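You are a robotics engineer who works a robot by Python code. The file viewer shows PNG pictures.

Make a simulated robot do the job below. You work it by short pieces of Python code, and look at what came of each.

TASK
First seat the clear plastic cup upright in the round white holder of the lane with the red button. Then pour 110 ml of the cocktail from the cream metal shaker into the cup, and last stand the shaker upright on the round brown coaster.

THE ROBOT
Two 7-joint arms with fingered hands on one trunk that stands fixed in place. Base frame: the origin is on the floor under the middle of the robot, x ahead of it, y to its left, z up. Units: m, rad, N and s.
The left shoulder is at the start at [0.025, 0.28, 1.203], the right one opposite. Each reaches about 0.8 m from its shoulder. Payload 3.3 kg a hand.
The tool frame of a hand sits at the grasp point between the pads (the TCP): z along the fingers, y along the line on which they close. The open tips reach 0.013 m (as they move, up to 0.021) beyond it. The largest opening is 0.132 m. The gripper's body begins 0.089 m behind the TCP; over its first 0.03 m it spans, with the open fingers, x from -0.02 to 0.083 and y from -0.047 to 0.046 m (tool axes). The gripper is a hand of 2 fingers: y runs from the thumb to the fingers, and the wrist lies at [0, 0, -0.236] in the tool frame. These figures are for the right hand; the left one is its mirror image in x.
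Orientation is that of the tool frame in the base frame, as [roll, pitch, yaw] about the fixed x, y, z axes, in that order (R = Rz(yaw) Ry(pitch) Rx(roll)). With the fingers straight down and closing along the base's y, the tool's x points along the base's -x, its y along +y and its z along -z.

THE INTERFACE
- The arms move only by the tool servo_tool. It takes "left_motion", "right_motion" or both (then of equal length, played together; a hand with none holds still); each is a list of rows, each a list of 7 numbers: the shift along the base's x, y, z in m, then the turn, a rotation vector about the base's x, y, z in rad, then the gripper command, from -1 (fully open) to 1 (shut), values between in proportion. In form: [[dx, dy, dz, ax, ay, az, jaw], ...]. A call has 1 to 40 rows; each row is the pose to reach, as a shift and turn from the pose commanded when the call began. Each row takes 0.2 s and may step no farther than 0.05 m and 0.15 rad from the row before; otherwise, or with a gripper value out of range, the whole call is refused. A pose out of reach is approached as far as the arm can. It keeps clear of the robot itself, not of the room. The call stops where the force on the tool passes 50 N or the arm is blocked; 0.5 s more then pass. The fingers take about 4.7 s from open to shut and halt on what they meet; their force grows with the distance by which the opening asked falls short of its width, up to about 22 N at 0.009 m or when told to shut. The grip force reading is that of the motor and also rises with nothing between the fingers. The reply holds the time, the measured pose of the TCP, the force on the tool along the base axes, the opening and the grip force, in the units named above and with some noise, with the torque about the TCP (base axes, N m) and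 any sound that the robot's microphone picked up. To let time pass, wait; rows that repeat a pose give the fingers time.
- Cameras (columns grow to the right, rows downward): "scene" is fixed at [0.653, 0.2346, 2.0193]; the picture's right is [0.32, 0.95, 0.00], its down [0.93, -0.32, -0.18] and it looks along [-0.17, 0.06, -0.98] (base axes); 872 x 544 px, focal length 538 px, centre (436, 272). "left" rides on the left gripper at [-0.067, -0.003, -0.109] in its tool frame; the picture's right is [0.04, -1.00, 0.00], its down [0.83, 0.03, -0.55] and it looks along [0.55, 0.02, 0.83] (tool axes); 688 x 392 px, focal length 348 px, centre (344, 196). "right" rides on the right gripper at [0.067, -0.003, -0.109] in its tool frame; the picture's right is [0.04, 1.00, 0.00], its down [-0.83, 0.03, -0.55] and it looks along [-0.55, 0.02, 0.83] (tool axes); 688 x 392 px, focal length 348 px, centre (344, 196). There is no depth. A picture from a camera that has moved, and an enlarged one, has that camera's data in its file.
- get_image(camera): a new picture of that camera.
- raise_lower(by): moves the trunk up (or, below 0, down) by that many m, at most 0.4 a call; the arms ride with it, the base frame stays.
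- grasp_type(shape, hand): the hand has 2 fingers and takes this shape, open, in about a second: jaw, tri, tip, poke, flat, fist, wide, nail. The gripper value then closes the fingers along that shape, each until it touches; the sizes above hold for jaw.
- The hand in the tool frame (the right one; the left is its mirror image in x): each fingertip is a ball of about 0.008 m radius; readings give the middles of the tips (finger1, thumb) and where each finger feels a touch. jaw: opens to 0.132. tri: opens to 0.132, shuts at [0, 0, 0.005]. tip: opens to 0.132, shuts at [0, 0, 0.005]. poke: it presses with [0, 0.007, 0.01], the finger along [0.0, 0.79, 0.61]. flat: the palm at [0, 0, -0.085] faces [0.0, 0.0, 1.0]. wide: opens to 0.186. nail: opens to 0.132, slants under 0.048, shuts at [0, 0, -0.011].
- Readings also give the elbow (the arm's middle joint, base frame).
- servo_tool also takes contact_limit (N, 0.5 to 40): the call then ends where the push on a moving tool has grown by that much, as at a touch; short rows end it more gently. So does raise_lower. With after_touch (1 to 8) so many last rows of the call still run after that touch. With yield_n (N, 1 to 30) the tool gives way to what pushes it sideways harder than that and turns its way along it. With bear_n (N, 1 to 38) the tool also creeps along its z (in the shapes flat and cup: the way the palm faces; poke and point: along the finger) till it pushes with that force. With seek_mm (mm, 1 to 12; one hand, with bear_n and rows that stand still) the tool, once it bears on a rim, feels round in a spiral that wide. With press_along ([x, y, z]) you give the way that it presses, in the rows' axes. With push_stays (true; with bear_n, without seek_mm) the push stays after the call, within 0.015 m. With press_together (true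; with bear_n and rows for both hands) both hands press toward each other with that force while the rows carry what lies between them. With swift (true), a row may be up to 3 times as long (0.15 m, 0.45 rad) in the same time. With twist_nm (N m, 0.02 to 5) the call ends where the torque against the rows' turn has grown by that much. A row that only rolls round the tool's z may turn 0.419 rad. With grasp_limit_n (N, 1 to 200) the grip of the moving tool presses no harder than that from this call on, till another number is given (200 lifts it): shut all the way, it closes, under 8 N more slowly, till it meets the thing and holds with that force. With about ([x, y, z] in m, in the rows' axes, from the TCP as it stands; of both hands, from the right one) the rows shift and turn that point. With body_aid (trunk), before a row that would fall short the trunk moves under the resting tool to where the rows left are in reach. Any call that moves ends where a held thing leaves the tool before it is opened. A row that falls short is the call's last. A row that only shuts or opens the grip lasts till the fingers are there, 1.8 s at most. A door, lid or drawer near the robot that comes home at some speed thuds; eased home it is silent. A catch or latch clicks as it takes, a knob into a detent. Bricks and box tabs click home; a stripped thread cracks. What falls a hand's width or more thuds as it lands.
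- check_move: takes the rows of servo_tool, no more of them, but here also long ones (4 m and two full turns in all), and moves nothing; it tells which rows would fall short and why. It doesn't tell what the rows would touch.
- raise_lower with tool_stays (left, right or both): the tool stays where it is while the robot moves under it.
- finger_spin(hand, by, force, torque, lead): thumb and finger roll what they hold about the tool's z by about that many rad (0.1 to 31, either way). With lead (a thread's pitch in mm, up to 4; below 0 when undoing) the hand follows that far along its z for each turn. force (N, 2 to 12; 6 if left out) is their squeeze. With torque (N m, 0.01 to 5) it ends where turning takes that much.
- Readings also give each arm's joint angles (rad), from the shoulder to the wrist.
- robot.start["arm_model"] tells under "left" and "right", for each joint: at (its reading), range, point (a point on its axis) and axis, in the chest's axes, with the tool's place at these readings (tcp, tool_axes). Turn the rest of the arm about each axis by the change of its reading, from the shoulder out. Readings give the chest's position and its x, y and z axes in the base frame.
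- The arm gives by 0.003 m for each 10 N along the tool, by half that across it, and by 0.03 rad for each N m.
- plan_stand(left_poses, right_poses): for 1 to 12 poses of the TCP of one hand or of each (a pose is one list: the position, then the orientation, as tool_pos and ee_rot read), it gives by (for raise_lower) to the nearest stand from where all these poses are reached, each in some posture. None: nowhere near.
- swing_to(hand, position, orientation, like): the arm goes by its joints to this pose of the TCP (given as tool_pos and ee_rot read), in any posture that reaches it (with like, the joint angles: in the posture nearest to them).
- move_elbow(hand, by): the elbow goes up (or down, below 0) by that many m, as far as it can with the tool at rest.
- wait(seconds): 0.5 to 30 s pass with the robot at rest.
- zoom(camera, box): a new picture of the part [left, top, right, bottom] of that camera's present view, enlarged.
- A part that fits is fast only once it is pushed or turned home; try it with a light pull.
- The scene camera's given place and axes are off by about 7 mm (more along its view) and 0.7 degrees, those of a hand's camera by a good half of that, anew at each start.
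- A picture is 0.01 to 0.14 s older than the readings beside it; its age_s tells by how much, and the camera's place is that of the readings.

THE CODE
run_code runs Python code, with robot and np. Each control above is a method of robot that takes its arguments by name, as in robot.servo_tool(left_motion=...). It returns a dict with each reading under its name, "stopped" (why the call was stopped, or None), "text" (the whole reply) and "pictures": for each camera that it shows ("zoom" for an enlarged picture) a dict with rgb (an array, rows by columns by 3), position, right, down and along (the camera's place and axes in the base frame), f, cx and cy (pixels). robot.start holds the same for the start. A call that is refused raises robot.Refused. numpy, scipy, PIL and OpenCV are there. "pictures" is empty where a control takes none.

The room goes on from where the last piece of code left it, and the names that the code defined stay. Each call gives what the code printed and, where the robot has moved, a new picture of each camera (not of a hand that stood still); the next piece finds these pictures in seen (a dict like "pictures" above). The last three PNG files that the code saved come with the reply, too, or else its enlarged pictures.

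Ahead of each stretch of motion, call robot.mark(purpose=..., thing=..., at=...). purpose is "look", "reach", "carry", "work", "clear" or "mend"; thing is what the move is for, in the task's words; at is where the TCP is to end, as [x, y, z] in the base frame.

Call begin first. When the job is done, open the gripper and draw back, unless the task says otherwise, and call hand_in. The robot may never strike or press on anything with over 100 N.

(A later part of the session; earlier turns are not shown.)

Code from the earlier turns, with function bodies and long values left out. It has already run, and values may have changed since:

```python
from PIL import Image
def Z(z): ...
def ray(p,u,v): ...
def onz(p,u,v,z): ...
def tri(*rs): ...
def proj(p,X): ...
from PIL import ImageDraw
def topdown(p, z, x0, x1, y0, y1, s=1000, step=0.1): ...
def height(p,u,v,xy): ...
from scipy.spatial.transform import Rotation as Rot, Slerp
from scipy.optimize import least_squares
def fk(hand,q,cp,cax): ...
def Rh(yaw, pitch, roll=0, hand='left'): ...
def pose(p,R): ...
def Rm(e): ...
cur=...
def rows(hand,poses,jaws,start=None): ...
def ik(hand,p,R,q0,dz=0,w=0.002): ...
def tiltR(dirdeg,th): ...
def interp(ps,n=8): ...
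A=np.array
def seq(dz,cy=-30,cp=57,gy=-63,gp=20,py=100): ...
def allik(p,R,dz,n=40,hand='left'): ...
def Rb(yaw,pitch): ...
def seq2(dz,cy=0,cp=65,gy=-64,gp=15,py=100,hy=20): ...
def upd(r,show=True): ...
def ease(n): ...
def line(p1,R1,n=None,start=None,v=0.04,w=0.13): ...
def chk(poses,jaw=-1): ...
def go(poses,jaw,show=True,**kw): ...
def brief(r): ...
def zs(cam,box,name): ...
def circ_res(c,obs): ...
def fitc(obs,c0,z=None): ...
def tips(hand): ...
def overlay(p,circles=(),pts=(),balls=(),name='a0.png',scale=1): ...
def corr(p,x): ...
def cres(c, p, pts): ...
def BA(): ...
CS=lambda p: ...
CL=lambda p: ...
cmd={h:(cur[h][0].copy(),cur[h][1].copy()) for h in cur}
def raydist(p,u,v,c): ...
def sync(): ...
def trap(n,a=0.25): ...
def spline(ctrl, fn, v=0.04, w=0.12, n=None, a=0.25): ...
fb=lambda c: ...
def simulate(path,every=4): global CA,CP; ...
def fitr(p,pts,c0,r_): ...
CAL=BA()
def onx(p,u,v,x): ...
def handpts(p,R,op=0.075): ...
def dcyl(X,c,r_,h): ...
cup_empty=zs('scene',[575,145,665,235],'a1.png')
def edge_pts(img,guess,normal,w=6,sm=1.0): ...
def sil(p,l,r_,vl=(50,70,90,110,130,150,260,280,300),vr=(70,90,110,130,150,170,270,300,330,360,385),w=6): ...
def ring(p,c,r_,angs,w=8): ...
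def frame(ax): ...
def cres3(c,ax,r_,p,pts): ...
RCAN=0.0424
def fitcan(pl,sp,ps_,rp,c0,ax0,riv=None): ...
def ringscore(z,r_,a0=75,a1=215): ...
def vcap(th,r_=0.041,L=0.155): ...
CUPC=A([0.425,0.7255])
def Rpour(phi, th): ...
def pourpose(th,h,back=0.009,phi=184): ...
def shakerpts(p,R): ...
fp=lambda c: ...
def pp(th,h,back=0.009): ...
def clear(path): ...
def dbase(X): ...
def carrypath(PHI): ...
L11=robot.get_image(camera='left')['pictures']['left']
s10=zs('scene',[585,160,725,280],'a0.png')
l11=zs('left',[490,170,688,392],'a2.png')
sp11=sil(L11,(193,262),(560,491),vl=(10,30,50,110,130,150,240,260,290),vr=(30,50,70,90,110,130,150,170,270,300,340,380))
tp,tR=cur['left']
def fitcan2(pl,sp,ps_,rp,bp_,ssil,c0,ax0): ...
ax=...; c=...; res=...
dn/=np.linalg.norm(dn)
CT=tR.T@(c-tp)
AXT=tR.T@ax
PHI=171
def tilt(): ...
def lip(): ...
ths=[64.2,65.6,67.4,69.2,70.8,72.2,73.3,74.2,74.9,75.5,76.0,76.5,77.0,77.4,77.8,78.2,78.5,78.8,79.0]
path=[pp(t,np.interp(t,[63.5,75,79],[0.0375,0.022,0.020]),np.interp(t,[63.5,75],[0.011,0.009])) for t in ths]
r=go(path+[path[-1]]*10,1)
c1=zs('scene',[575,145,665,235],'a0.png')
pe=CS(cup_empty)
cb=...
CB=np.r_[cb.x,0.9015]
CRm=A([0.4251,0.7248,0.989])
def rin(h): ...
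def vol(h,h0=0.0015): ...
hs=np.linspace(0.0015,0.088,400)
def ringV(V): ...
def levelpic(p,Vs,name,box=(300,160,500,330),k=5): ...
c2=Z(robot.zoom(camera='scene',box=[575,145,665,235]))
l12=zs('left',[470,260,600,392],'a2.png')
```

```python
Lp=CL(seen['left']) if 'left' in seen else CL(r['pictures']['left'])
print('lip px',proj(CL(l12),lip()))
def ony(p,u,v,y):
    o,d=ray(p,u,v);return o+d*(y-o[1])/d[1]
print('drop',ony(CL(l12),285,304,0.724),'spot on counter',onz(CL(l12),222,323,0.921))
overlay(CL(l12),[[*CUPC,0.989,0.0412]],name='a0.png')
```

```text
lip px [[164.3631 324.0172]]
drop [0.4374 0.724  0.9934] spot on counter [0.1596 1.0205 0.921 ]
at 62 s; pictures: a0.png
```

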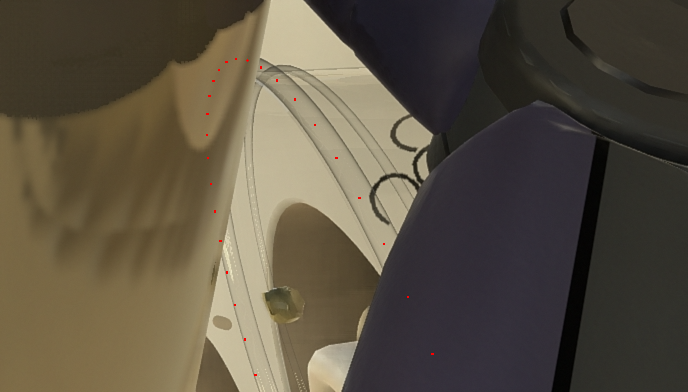

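```python
sync();t0=tilt();l0=lip()
def about(l0,dth,shift=(0,0,0)):
    p,R=cmd['left'];Q=tiltR(PHI,dth);return l0+Q@(p-l0)+A(shift),Q@R
path=[about(l0,(84.5-t0)*s,(0,0,-0.002*s)) for s in trap(16,0.2)]
r=go(path+[path[-1]]*10,1);print('tilt',tilt(),'lip',lip())
c3=Z(robot.zoom(camera='scene',box=[575,145,665,235]));levelpic(c3,(80,90,100,110,120),'a0.png')
```

```text
t: 67.9
left_tool_pos: [0.5132, 0.7271, 1.0481]
left_ee_rot: [1.589, -0.085, 2.81]
left_contact_force: [0.2, -0.7, -4.4]
left_mean force: [-0.06, 0.18, -5.22]
left_torque: [-0.03, -0.02, -0.05]
left_width: 0.0822
left_grasp_force: 22.3
left_shape: jaw
left_fingertips: [[0.0005, 0.0485, 0.0052], [-0.0002, -0.0515, 0.0043]]
left_touch: [[-0.0001, 0.0441, 0.0057], [0.0001, -0.0455, -0.0016]]
left_joint angles: [1.599, 1.173, -1.681, 1.426, -0.178, -1.492, 1.803]
left_elbow: [0.1697, 0.5383, 1.1048]
left joints allow a turn about the tool's z of: [6.109, -5.236]
trunk travel left (down, up): [-0.394, 0.367]
chest position: [0.0158, 0.005, 1.1122]
chest axes: [[0.9983, -0.0002, -0.0585], [0.0, 1.0, -0.0034], [0.0585, 0.0034, 0.9983]]
tilt 84.21806029190492 lip [0.436  0.7262 1.0078]
at 68 s; pictures: scene, left, a0.png
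```

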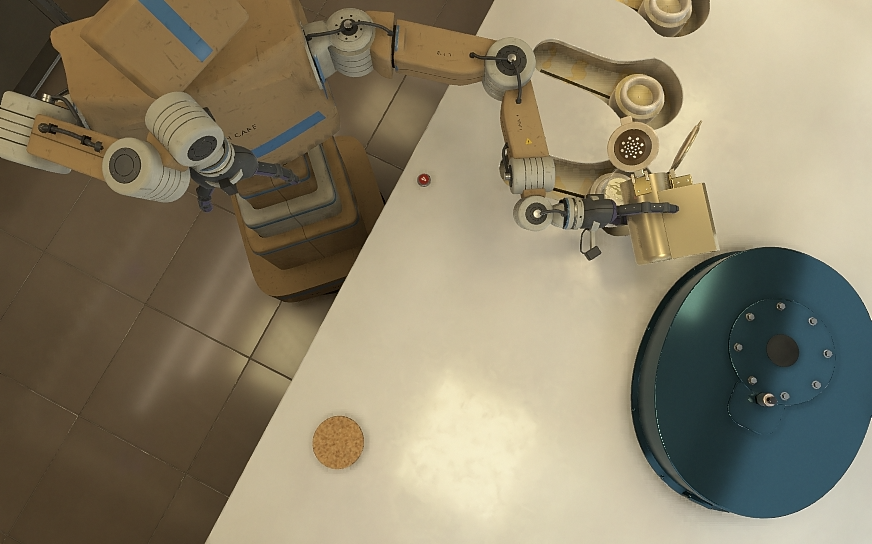

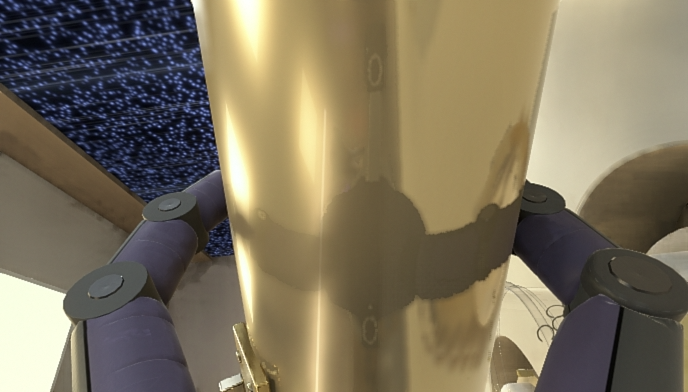

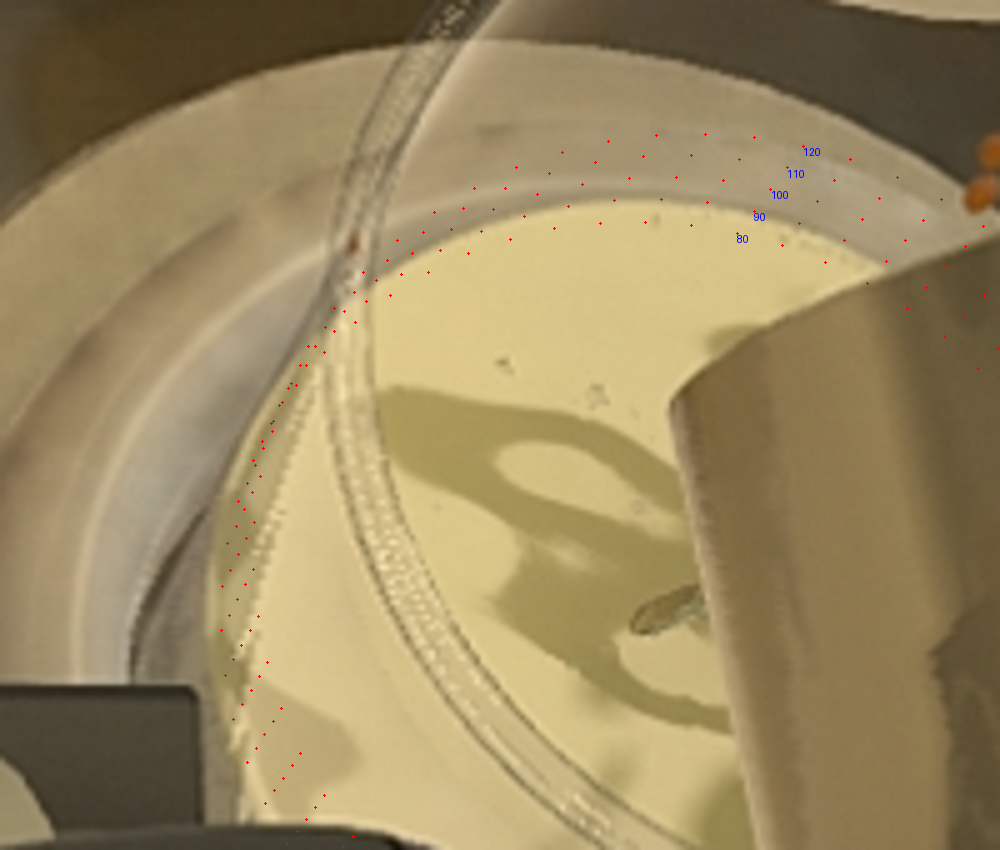

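```python
r=upd(robot.wait(seconds=5),False);print(r['t'],r['left_mean force'],tilt())
c4=Z(robot.zoom(camera='scene',box=[575,145,665,235]));levelpic(c4,(80,90,100,110,120),'a0.png')
```

```text
75.5 [0.02, 0.02, -4.94] 84.21806029190492
at 76 s; pictures: scene, a0.png
```

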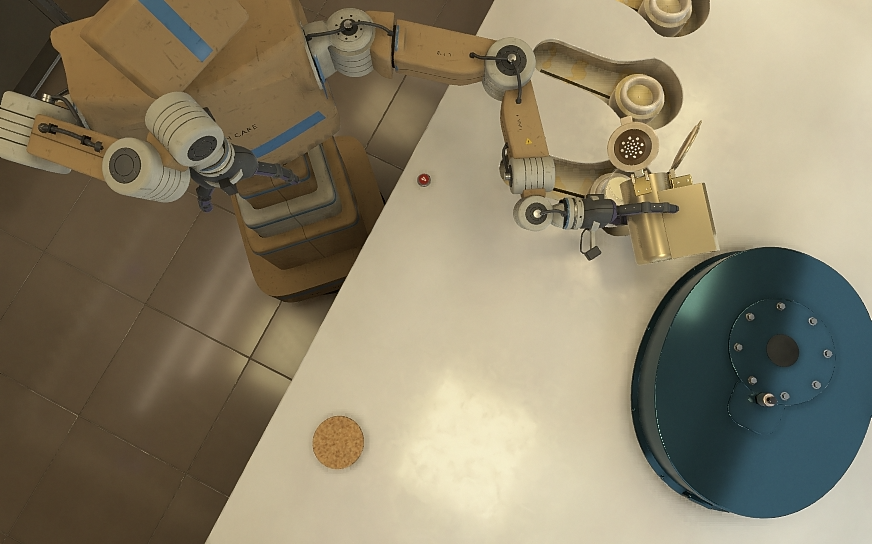

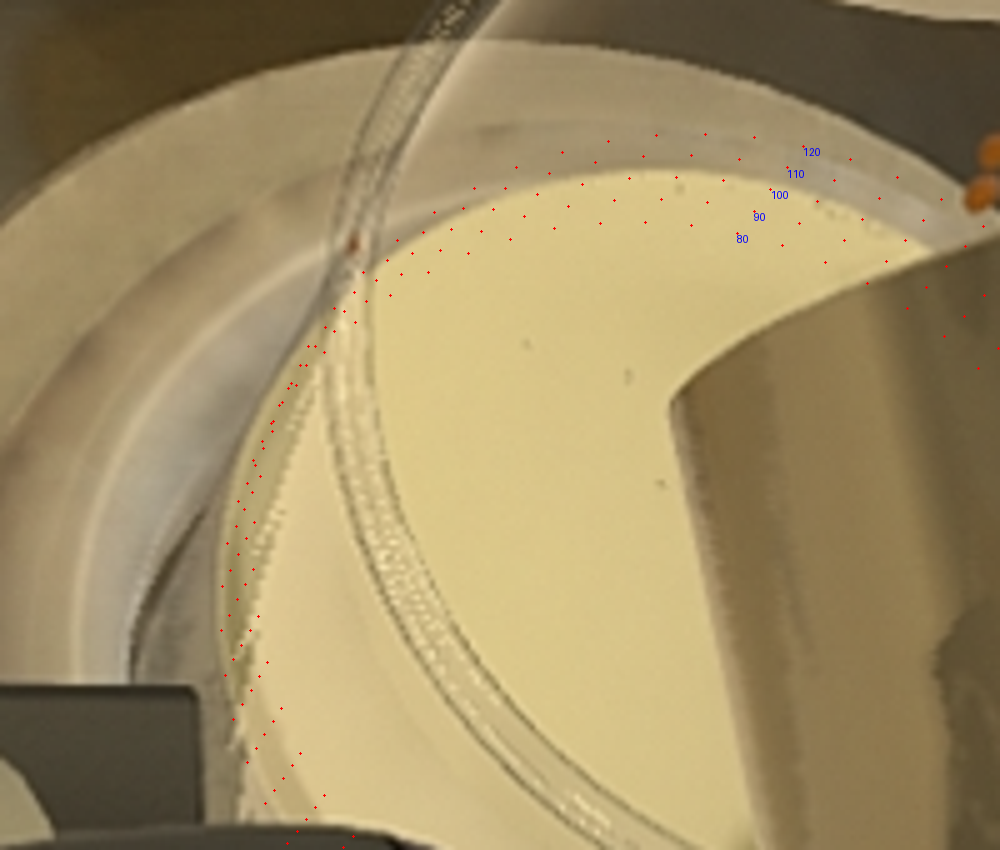

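```python
def fitlevel(p,angs,V0=105,w=5):
    c=ringV(V0);a=np.radians(angs);pc=CS(p)
    X=lambda r_:proj(pc,np.stack([c[0]+r_*np.cos(a),c[1]+r_*np.sin(a),0*a+c[2]],-1))
    rgb=p['rgb'].astype(float);yl=((rgb[...,1]-rgb[...,2])/(rgb[...,1]+20)*255)[...,None].repeat(3,2)
    pts=edge_pts(yl,X(c[3]+0.0003),X(c[3]+0.001)-X(c[3]),w,0.8)
    s=least_squares(lambda k:A(cres(A([*(CB+(CRm-CB)*k[0]/0.0875),k[1]]),pc,pts))*pc['f'],[0.04,0.032],x_scale=0.01,loss='soft_l1')
    h,r_=s.x;r0=r_-0.128*(h-0.0015)
    print('h',h,'r',r_,'model r',rin(h),'V',np.pi/3*(h-0.0015)*(r0*r0+r0*r_+r_*r_)*1e6,'res',np.round(s.fun,1))
fitlevel(c4,np.r_[np.arange(128,196,5),np.arange(220,268,5)])
```

```text
h 0.037814031992830184 r 0.03268625525188143 model r 0.03154019609508227 V 105.37485326724989 res [ 0.2 -1.1 -0.9 -1.3 -0.6  0.7  1.5  1.1  0.7 -1.8 -1.  -0.3  0.7  0.4
  0.9  0.8  1.3  1.5  1.3 -0.9 -1.1 -0.6 -0.5 -1.4]
at 76 s; pictures: none, as the robot has not moved
```

```python
sync();l0=lip()
path=[about(l0,0.55*s) for s in (0.4,0.8,1)]
r=go(path+[path[-1]]*12,1,show=False);print(r['left_mean force'],'tilt',tilt(),'lip',lip())
c5=Z(robot.zoom(camera='scene',box=[575,145,665,235]));levelpic(c5,(90,100,110,120),'a0.png')
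fitlevel(c5,np.r_[np.arange(128,196,5),np.arange(220,268,5)],107)
```

```text
[-0.16, -0.12, -4.94] tilt 84.77662220058603 lip [0.4351 0.7258 1.0069]
h 0.038303124274926714 r 0.03292921628786912 model r 0.03160279990719062 V 108.29096264436966 res [-0.  -0.6 -1.7 -0.5 -0.2  0.4  0.5  0.3  0.4  0.9  0.1 -1.1 -0.2  0.3
  0.1  0.1  0.8  1.   0.7  0.5 -0.5 -0.9 -0.1 -7.2]
at 81 s; pictures: scene, a0.png
```

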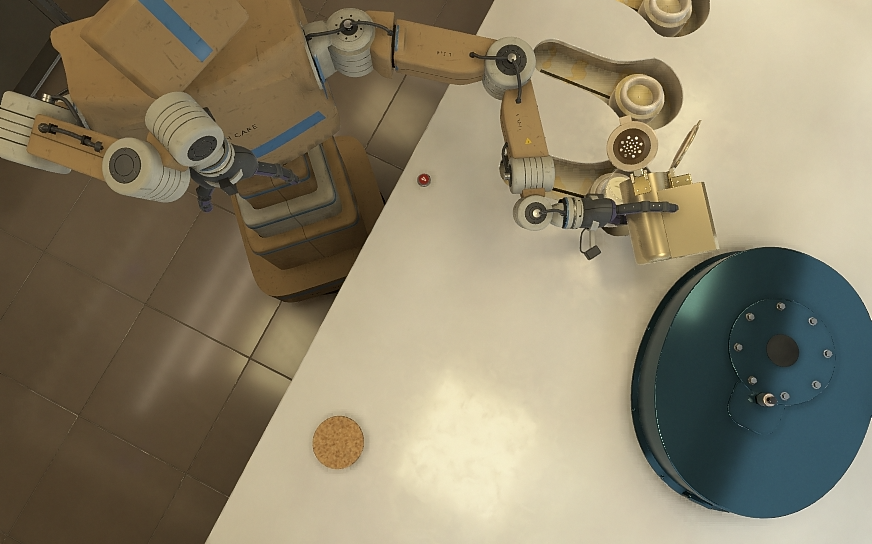

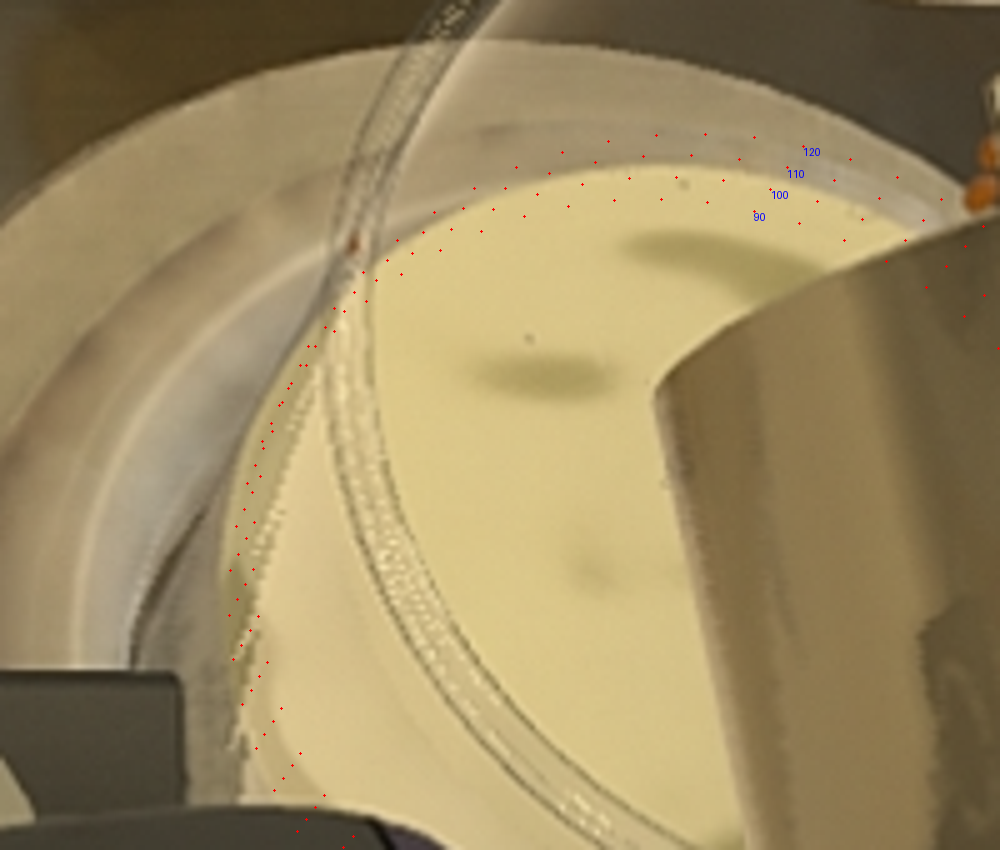

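```python
r=upd(robot.wait(seconds=4),False);print(r['t'],r['left_mean force'],tilt())
c6=Z(robot.zoom(camera='scene',box=[575,145,665,235]));levelpic(c6,(90,100,110,120),'a0.png')
fitlevel(c6,np.r_[np.arange(133,196,5),np.arange(220,262,5)],109)
```

```text
87.7 [-0.06, -0.04, -4.75] 84.77662220058603
h 0.03971654072166526 r 0.032804487655010726 model r 0.03178371721237316 V 110.89301254172321 res [-0.6 -1.4 -0.7 -0.3  0.3  0.4  0.1  0.7  0.5  0.8 -1.1 -0.   0.5  0.6
  0.7  1.2  0.3 -0.6 -0.6 -0.7 -0.3 -0.2]
at 88 s; pictures: scene, a0.png
```

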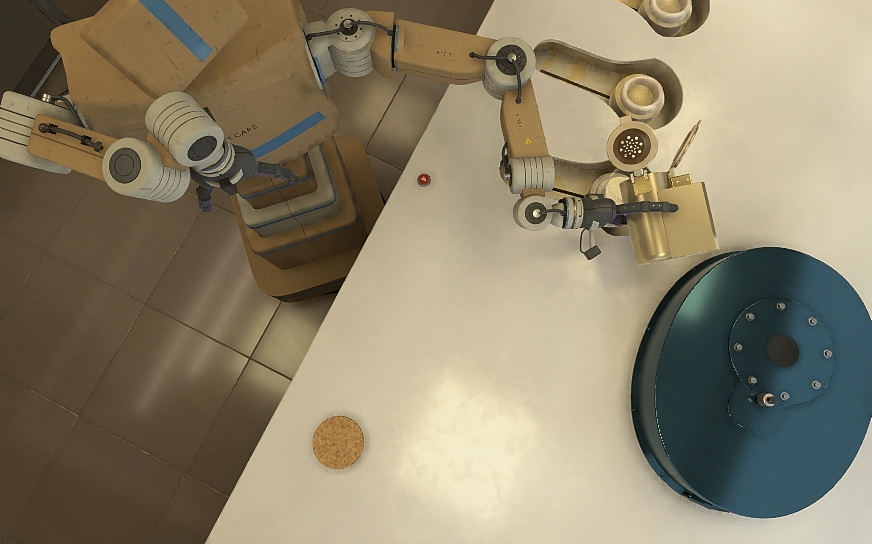

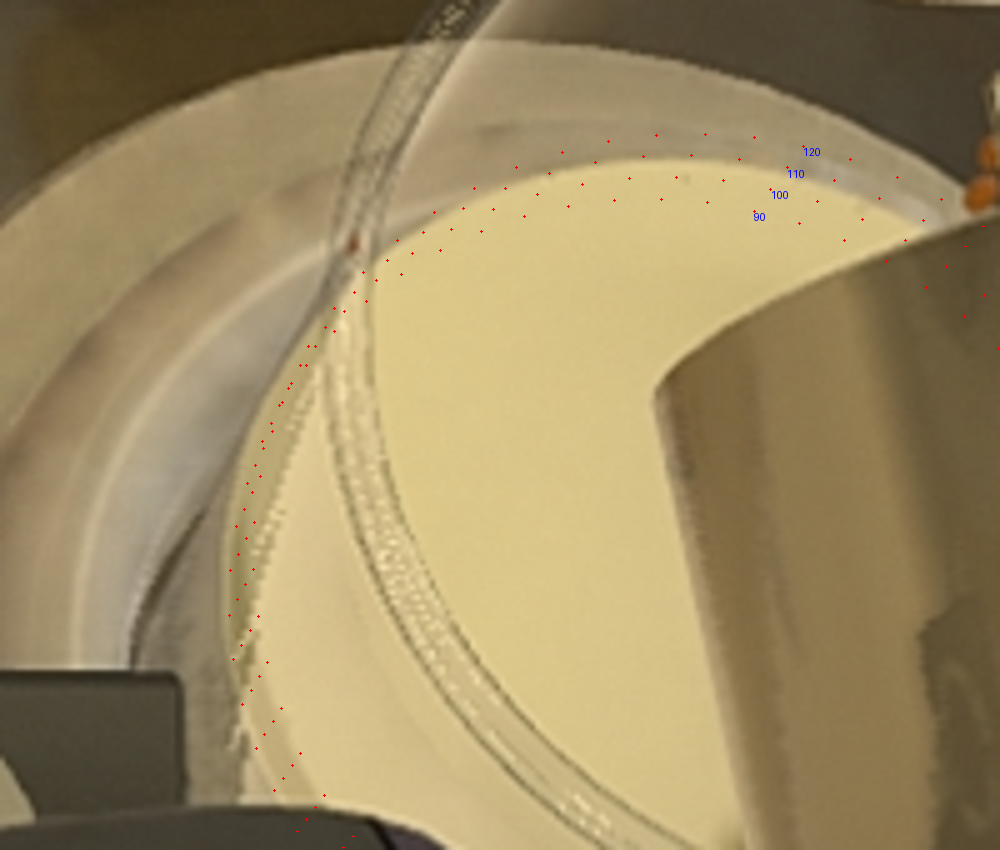

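```python
CO=A(CAL['coaster'][:3]);print(CO,onz(CS(seen['scene']),338.5,442,CO[2]))
sync();p0,R0=cmd['left']
def placepose(phi,h):
    R,_=Rpour(phi,0);a=np.radians(phi-90-6)
    return CO+[0,0,h]-0.02*A([np.cos(a),np.sin(a),0])-R@(CT-0.157*AXT),R
pc_,Rc_=placepose(69,0.02);print(pc_)
ax=R0@AXT;ph=np.degrees(np.arctan2(ax[1],ax[0]));print(ph)
path=spline([[*p0,171,tilt()],[*pp(74,0.027,0.011)[0],171,74],[0.522,0.722,1.058,170,50],[0.528,0.68,1.07,160,18],[0.56,0.54,1.06,128,0],[0.61,0.30,1.055,92,0],[pc_[0]-0.02,pc_[1]+0.05,1.055,70,0],[*pc_,69,0]],fp,v=0.046,w=0.125,a=0.14)
dR=Rot.from_matrix(R0@fp([0,0,0,171,tilt()])[1].T).as_rotvec();print(dR)
path=[(p,Rot.from_rotvec(dR*max(0,1-(i+1)/10)).as_matrix()@R) for i,(p,R) in enumerate(path)]
print(len(path));simulate(path,4);clear(path[:22:2]+path[-3:]);print([round(float(dbase(shakerpts(*q))),3) for q in path[:20]])
chk(path,1)
```

```text
[0.7215 0.0166 0.9249] [0.7208 0.0171 0.9249]
[0.7135 0.0162 1.0302]
171.34518058160404
[ 0.0006 -0.0001  0.006 ]
35
0 [0.512 0.727 1.048] [ 1.6   1.17 -1.71  1.41 -0.16 -1.48  1.81] 0.0 elb [0.173 0.54  1.104] wr [0.435 0.503 1.051]
4 [0.519 0.722 1.048] [ 1.55  1.14 -1.53  1.38 -0.39 -1.47  1.6 ] 0.0 elb [0.181 0.535 1.101] wr [0.443 0.499 1.064]
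8 [0.524 0.705 1.061] [ 1.52  1.1  -1.29  1.38 -0.77 -1.48  1.29] 0.0 elb [0.19  0.53  1.102] wr [0.442 0.486 1.094]
12 [0.536 0.648 1.066] [ 1.43  1.06 -1.05  1.54 -1.18 -1.48  1.12] 0.0 elb [0.196 0.526 1.094] wr [0.418 0.447 1.107]
16 [0.557 0.551 1.062] [ 1.42  1.07 -1.03  1.82 -1.31 -1.37  1.03] 0.0 elb [0.195 0.526 1.091] wr [0.383 0.397 1.104]
20 [0.583 0.431 1.058] [ 1.51  1.06 -1.24  2.01 -0.96 -1.23  0.73] 0.0 elb [0.199 0.524 1.1  ] wr [0.368 0.344 1.1  ]
24 [0.618 0.296 1.056] [ 1.57  0.9  -1.42  1.97 -0.55 -1.1   0.41] 0.0 elb [0.236 0.495 1.104] wr [0.386 0.279 1.098]
28 [0.664 0.151 1.053] [ 1.6   0.59 -1.52  1.69 -0.31 -0.89  0.21] 0.0 elb [0.291 0.422 1.106] wr [0.436 0.197 1.095]
32 [0.71  0.026 1.034] [ 1.58  0.22 -1.58  1.21 -0.16 -0.63  0.1 ] 0.0 elb [0.324 0.318 1.098] wr [0.492 0.109 1.077]
34 [0.713 0.016 1.03 ] [ 1.58  0.18 -1.59  1.16 -0.15 -0.61  0.1 ] 0.0 elb [0.325 0.306 1.096] wr [0.497 0.1   1.072]
0 tilt 84.5 cup 0.014 0.025 counter 0.071 0.054 base 0.021
1 tilt 79.2 cup 0.017 0.023 counter 0.062 0.054 base 0.017
2 tilt 66.7 cup 0.026 0.018 counter 0.049 0.061 base 0.008
3 tilt 52.8 cup 0.038 0.02 counter 0.044 0.077 base 0.006
4 tilt 39.1 cup 0.044 0.033 counter 0.044 0.083 base 0.012
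5 tilt 26.6 cup 0.051 0.049 counter 0.047 0.082 base 0.026
6 tilt 16.5 cup 0.066 0.067 counter 0.05 0.079 base 0.049
7 tilt 9.3 cup 0.095 0.095 counter 0.052 0.076 base 0.062
8 tilt 4.6 cup 0.137 0.135 counter 0.052 0.073 base 0.08
9 tilt 1.8 cup 0.187 0.179 counter 0.052 0.071 base 0.124
10 tilt 0.5 cup 0.245 0.229 counter 0.051 0.069 base 0.17
11 tilt nan cup 0.659 0.53 counter 0.028 0.045 base 0.524
12 tilt nan cup 0.668 0.538 counter 0.025 0.042 base 0.531
13 tilt nan cup 0.67 0.539 counter 0.024 0.041 base 0.532
[0.019, 0.018, 0.018, 0.019, 0.022, 0.026, 0.029, 0.022, 0.018, 0.021, 0.03, 0.041, 0.055, 0.07, 0.084, 0.093, 0.104, 0.119, 0.137, 0.157]
every row is in reach
left fingertips at the last pose, as now bent (base frame): [[0.701, -0.031, 1.03], [0.735, 0.062, 1.028]]
at 90 s; pictures: scene
```

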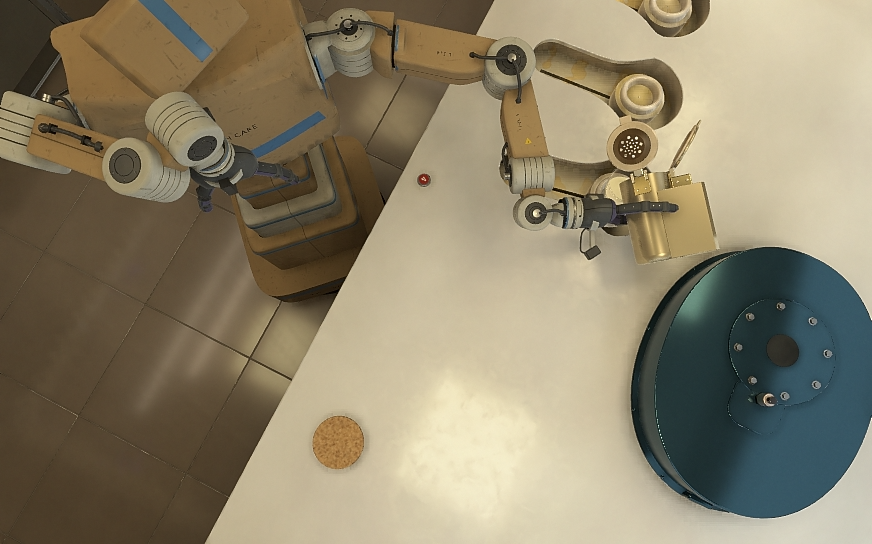

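```python
path=spline([[*p0,171,tilt()],[*pp(74,0.028,0.010)[0],171,74],[0.519,0.722,1.063,170,50],[0.524,0.68,1.073,160,18],[0.56,0.54,1.06,128,0],[0.61,0.30,1.055,92,0],[pc_[0]-0.02,pc_[1]+0.05,1.055,70,0],[*pc_,69,0]],fp,v=0.046,w=0.115,a=0.16,n=40)
path=[(p,Rot.from_rotvec(dR*max(0,1-(i+1)/10)).as_matrix()@R) for i,(p,R) in enumerate(path)]
robot.mark(purpose='carry',thing='cream metal shaker',at=[float(a) for a in placepose(69,0)[0]])
if chk(path,1):
    r=go(path,1)
    c7=Z(robot.zoom(camera='scene',box=[575,145,665,235]));Image.fromarray(c7['rgb']).save('a1.png')
    fitlevel(c7,np.r_[np.arange(60,196,5),np.arange(220,262,5)],109)
    s12=zs('scene',[245,395,405,525],'a0.png')
```

```text
every row is in reach
left fingertips at the last pose, as now bent (base frame): [[0.701, -0.031, 1.03], [0.735, 0.062, 1.028]]
t: 98.8
left_tool_pos: [0.7142, 0.0164, 1.0318]
left_ee_rot: [3.054, -1.388, -0.276]
left_contact_force: [0.5, -0.1, -5.0]
left_torque: [0.08, 0.04, 0.02]
left_width: 0.0822
left_grasp_force: 21.8
left_shape: jaw
left_fingertips: [[-0.0001, 0.0488, 0.0052], [-0.0004, -0.0508, 0.0037]]
left_touch: [[0.0002, 0.0432, 0.0064], [0.0008, -0.046, -0.0018]]
left_joint angles: [1.52, 0.192, -1.475, 1.187, -0.161, -0.637, -0.009]
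left_elbow: [0.3214, 0.3041, 1.0843]
left joints allow a turn about the tool's z of: [4.014, -2.793]
trunk travel left (down, up): [-0.394, 0.367]
chest position: [0.0174, 0.0005, 1.1117]
chest axes: [[0.9982, -0.0001, -0.0596], [0.0, 1.0, -0.0008], [0.0596, 0.0008, 0.9982]]
h 0.04047041436005736 r 0.03250224307647796 model r 0.03188021303808734 V 110.49988756360491 res [-0.8  1.5  2.6  2.4  0.8  1.8  1.6 -0.6 -0.1 -0.  -0.  -0.   0.2 -3.5
 -3.5 -3.3  0.4 -0.2  0.   0.5  0.2  0.1 -1.7  0.7 -0.7 -0.5 -1.4 -1.7
 -4.6  1.3  2.2  3.4 -5.7  1.9 -0.2  0.3 -2.5]
at 99 s; pictures: scene, left, a1.png, a0.png
```

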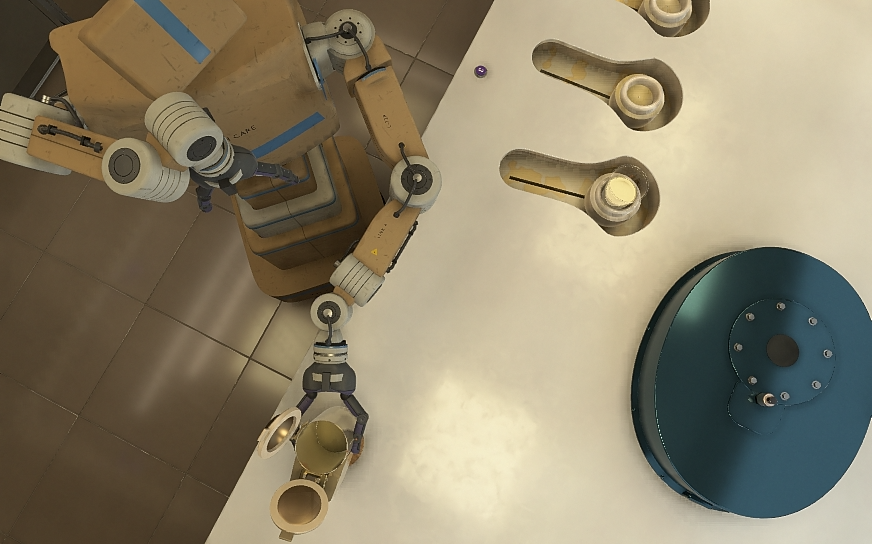

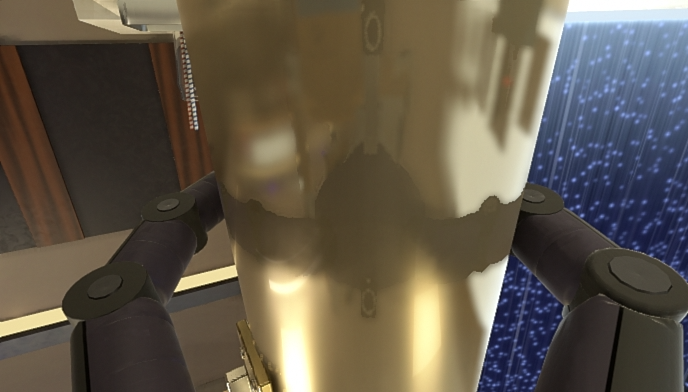

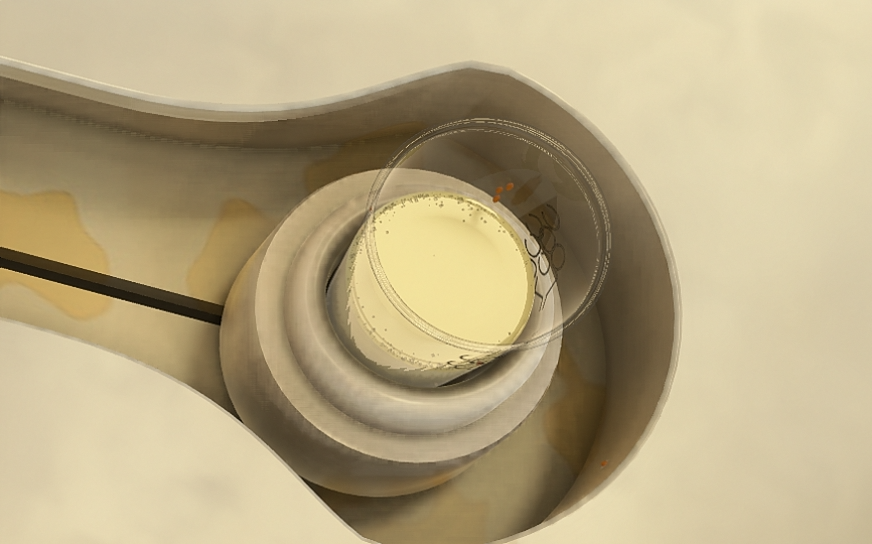

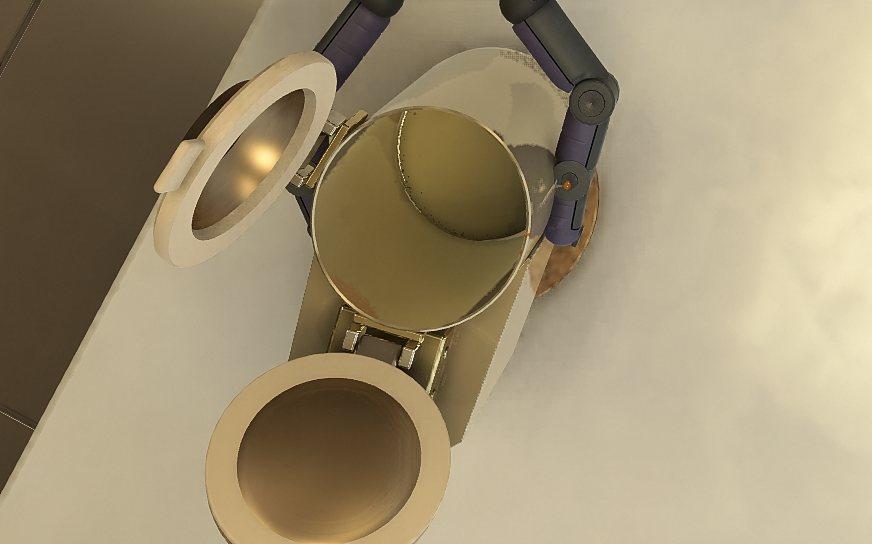

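```python
L13=seen['left'];tp,tR=cur['left']
sp13=sil(L13,(177,263),(570,476),vl=(10,140,155,240,260,280,300),vr=(30,50,70,90,110,130,150,170,270,300,340,380))
c,ax,res=fitcan2(CL(L13),sp13,CS(s12),[(311,218),(532,216),(422,105),(420,332),(500,137),(343,139),(500,296)],[(505,47),(470,52),(540,55)],[(420,78),(385,105)],tp+tR@CT,tR@AXT)
print(c,ax,res);print('tool',tR.T@(c-tp),tR.T@ax,'tilt',np.degrees(np.arccos(ax[2])),'bottom',c-0.157*ax)
e1=onz(CS(s12),312,265,1.06);e2=onz(CS(s12),289,358,1.06);e3=onz(CS(s12),526,268,1.06);e4=onz(CS(s12),464,438,1.06)
print(np.degrees(np.arctan2(*(e2-e1)[1::-1])),np.degrees(np.arctan2(*(e4-e3)[1::-1])))
overlay(CS(s12),[CAL['coaster']],name='a0.png')
```

```text
[0.708  0.0253 1.1085] [ 0.0813 -0.0207  0.9965] [-0.1  0.1  1.8 -0.4 -0.2  0.1 -0.2  0.1 -0.1 -0.1  0.2  0.1 -0.1 -0.3
  0.2  0.   0.2 -0.4 -0.  -0.2  0.2 -0.2 -0.3 -0.2 -0.5 -0.2 -0.6 -0.3
  0.2  1.4 -1.5]
tool [ 0.0739 -0.0049 -0.0228] [ 0.9951  0.0064 -0.0985] tilt 4.81319414779426 bottom [0.6952 0.0286 0.9521]
-30.525331043185496 -37.96331332538289
at 99 s; pictures: a0.png
```

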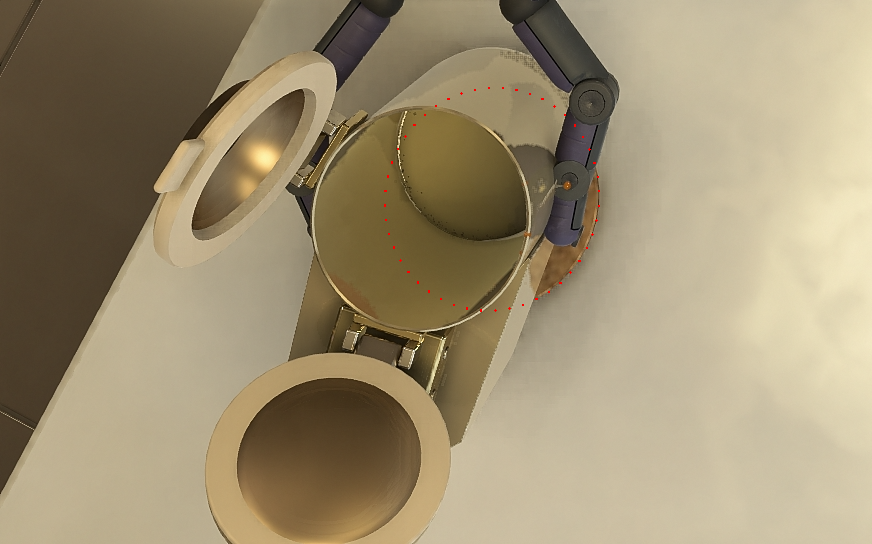

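```python
CT=tR.T@(c-tp);AXT=tR.T@ax
sync();p0,R0=cmd['left']
rv=np.cross(ax,[0,0,1.]);rv*=np.arcsin(np.linalg.norm(rv))/np.linalg.norm(rv)
Rp=Rot.from_rotvec(rv).as_matrix()@R0
b0=c-0.157*ax;b1=A([0.7212-0.021*np.cos(np.radians(34)),0.0168+0.021*np.sin(np.radians(34))])
path=[]
for s,z in zip((0.15,0.45,0.75,0.95,1,1,1,1,1,1,1),(0.9505,0.947,0.9425,0.938,0.934,0.931,0.9285,0.9262,0.924,0.922,0.920)):
    R=Rot.from_rotvec(rv*s).as_matrix()@R0
    path.append((np.r_[b0[:2]+(b1-b0[:2])*s,z]-R@(CT-0.157*AXT),R))
r=go(path,1,contact_limit=3.5)
print('bottom',cur['left'][0]+cur['left'][1]@(CT-0.157*AXT))
s13=zs('scene',[245,395,405,525],'a0.png')
```

```text
RESYNC stopped in row 8 (left hand): the force on the tool changed by as much as was asked; the commanded pose now lies on the row's line, as far along as the tool got
t: 100.8
left_tool_pos: [0.716, 0.0174, 1.0133]
left_ee_rot: [3.029, -1.473, -0.25]
left_contact_force: [-0.5, 0.7, -3.8]
left_torque: [0.04, 0.05, 0.02]
left_width: 0.0821
left_grasp_force: 22.2
left_shape: jaw
left_fingertips: [[-0.0001, 0.0488, 0.0052], [-0.0004, -0.0508, 0.0037]]
left_touch: [[0.0005, 0.0436, 0.0059], [0.0006, -0.0455, -0.0017]]
left_joint angles: [1.461, 0.188, -1.576, 1.166, 0.077, -0.614, -0.089]
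left_elbow: [0.3185, 0.3066, 1.0637]
left joints allow a turn about the tool's z of: [4.014, -2.967]
trunk travel left (down, up): [-0.394, 0.367]
chest position: [0.0172, 0.0006, 1.1117]
chest axes: [[0.9982, 0.0, -0.0593], [0.0, 1.0, -0.0009], [0.0593, 0.0009, 0.9982]]
stopped in row 8 (left hand): the force on the tool changed by as much as was asked; the commanded pose now lies on the row's line, as far along as the tool got
bottom [0.7035 0.0275 0.932 ]
at 101 s; pictures: scene, left, a0.png
```

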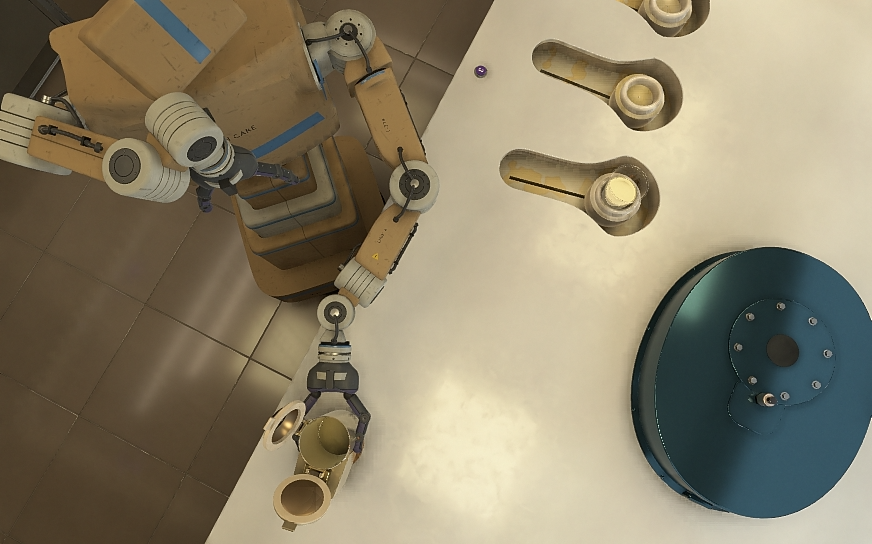

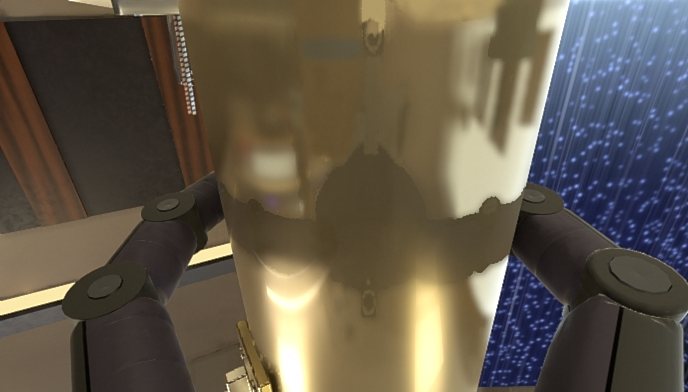

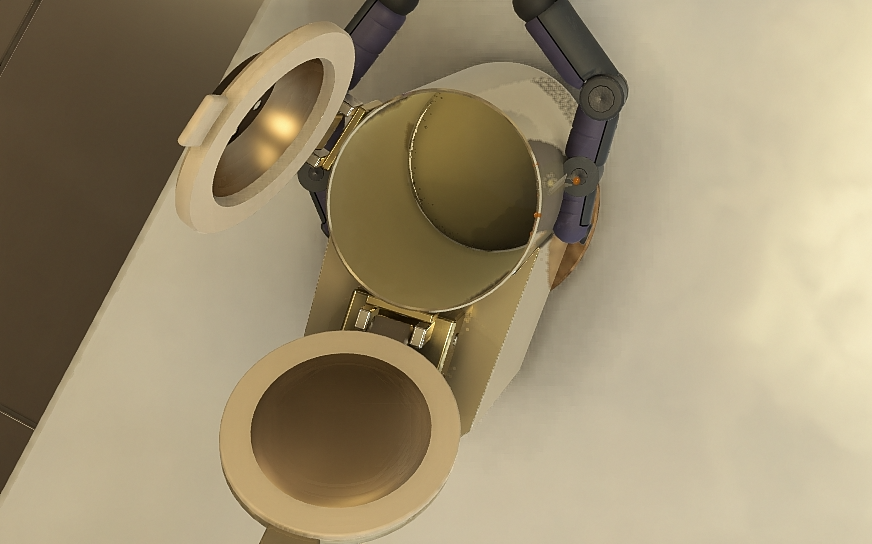

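```python
sync();p0,R0=cmd['left']
r=go([(p0-[0,0,z],R0) for z in (0.001,0.002,0.002,0.002,0.002)],1)
```

```text
t: 101.9
left_tool_pos: [0.7156, 0.0173, 1.0131]
left_ee_rot: [3.029, -1.473, -0.25]
left_contact_force: [1.1, -0.4, 0.7]
left_mean force: [1.13, -0.31, 0.45]
left_torque: [0.1, 0.04, 0.02]
left_width: 0.0822
left_grasp_force: 21.9
left_shape: jaw
left_fingertips: [[-0.0001, 0.0488, 0.0052], [-0.0004, -0.0508, 0.0037]]
left_touch: [[0.0004, 0.0434, 0.0056], [-0.0003, -0.0447, -0.0018]]
left_joint angles: [1.459, 0.19, -1.578, 1.166, 0.08, -0.613, -0.091]
left_elbow: [0.3205, 0.3073, 1.0654]
left joints allow a turn about the tool's z of: [4.014, -2.967]
trunk travel left (down, up): [-0.394, 0.367]
chest position: [0.0154, 0.0006, 1.112]
chest axes: [[0.9983, -0.0001, -0.059], [0.0, 1.0, -0.0007], [0.059, 0.0007, 0.9983]]
at 102 s; pictures: scene
```

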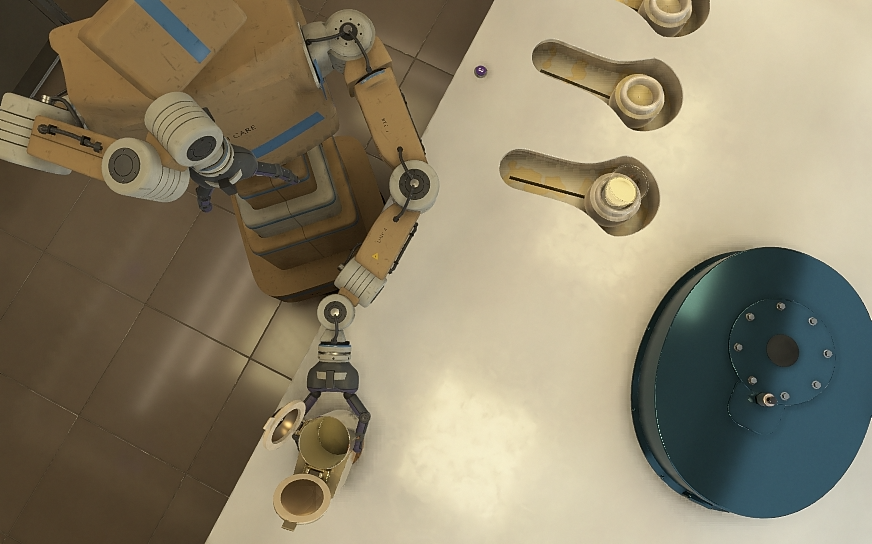

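```python
sync();p0,R0=cmd['left']
f_=R0[:,2].copy();f_[2]=0;f_/=np.linalg.norm(f_)
end=p0-0.16*f_+[0,0,0.04]
robot.mark(purpose='clear',thing='cream metal shaker',at=[float(a) for a in end])
yw=np.degrees(np.arctan2(f_[1],f_[0]))
fr=lambda c:(A(c[:3]),tiltR(yw,c[3])@R0)
path=spline([[*p0,0],[*(p0-0.06*f_+[0,0,0.003]),1],[*(p0-0.12*f_+[0,0,0.01]),14],[*end,30]],fr,v=0.03,w=0.12,a=0.3)
if chk(path):
    r=go([cmd['left']],-0.85,show=False);print(r['left_width'],r['left_fingertips'],r.get('left_touch'))
    if r['left_width']>0.11:
        r=go(path,-0.85)
        s14=zs('scene',[245,395,405,525],'a0.png')
```

```text
every row is in reach
left fingertips at the last pose, as now bent (base frame): [[0.552, 0.027, 1.048], [0.586, 0.12, 1.048]]
0.1225 [[0.0001, 0.0692, 0.0057], [-0.0003, -0.0701, 0.0048]] None
t: 106.4
left_tool_pos: [0.5663, 0.0764, 1.0509]
left_ee_rot: [3.127, -0.949, -0.349]
left_contact_force: [0.5, 0.0, 0.0]
left_torque: [0.01, 0.0, -0.02]
left_width: 0.1224
left_grasp_force: 0.1
left_shape: jaw
left_fingertips: [[0.0001, 0.0692, 0.0057], [-0.0003, -0.0701, 0.0048]]
left_joint angles: [1.784, 0.34, -1.187, 1.696, -1.412, -0.579, 0.864]
left_elbow: [0.3108, 0.3533, 1.1649]
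left joints allow a turn about the tool's z of: [4.363, -2.094]
trunk travel left (down, up): [-0.394, 0.367]
chest position: [0.0162, 0.0014, 1.1111]
chest axes: [[0.9982, -0.0001, -0.0592], [0.0, 1.0, -0.001], [0.0592, 0.001, 0.9982]]
at 106 s; pictures: scene, left, a0.png
```

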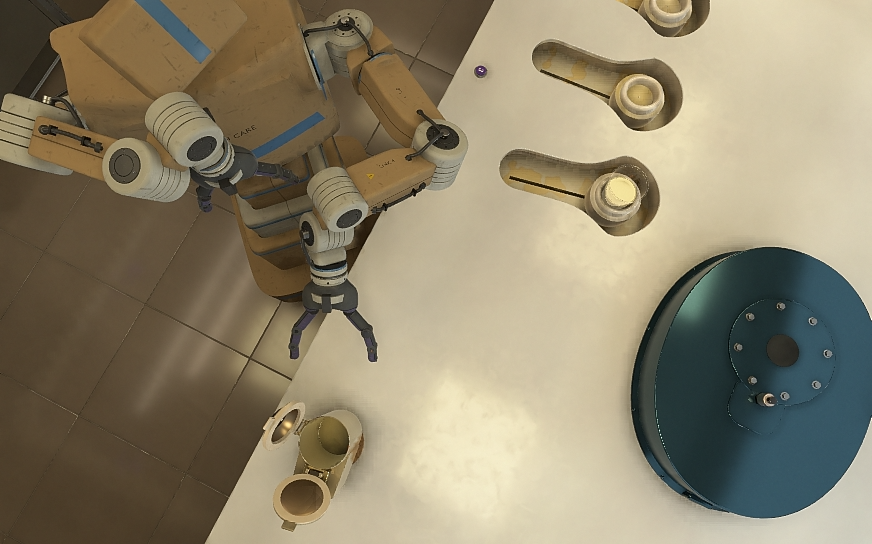

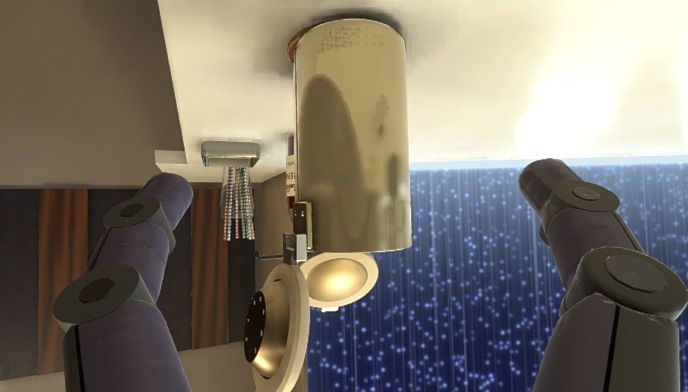

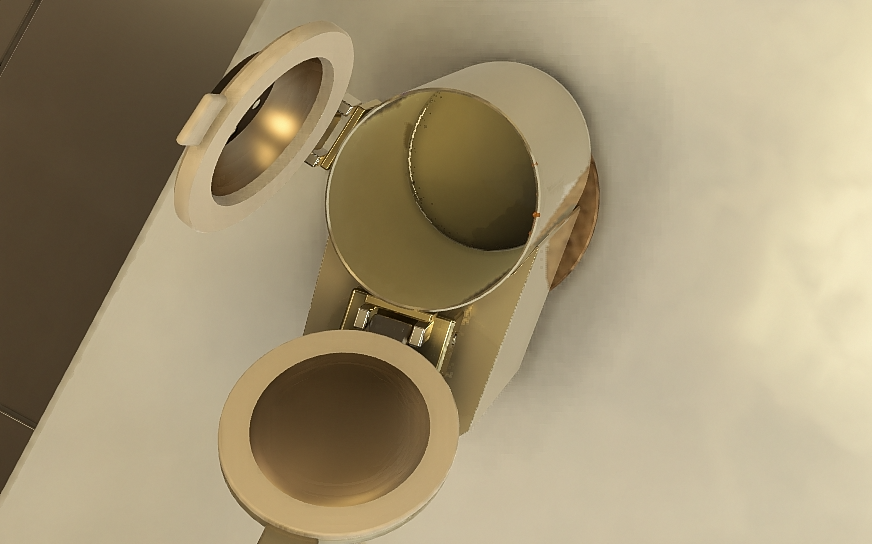

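```python
c8=Z(robot.zoom(camera='scene',box=[575,145,665,235]))
overlay(CS(c8),[ringV(110),[*CRm,0.041]],name='a0.png',scale=1.5)
fitlevel(c8,np.r_[np.arange(60,120,5),np.arange(140,196,5)],110)
zs('scene',[440,120,740,340],'a1.png')
_=zs('left',[270,0,430,90],'a2.png')
```

```text
h 0.04200077492506735 r 0.03193148167082822 model r 0.03207609919040862 V 109.81080124401214 res [-0.4  1.8  2.8  2.5  0.2  1.5  1.2 -1.1 -0.6 -0.6 -0.6 -0.6 -0.1 -2.3
 -0.3  0.5  0.   0.3 -0.1  1.4 -0.3 -1.  -0.2 -0.7]
at 106 s; pictures: a0.png, a1.png, a2.png
```

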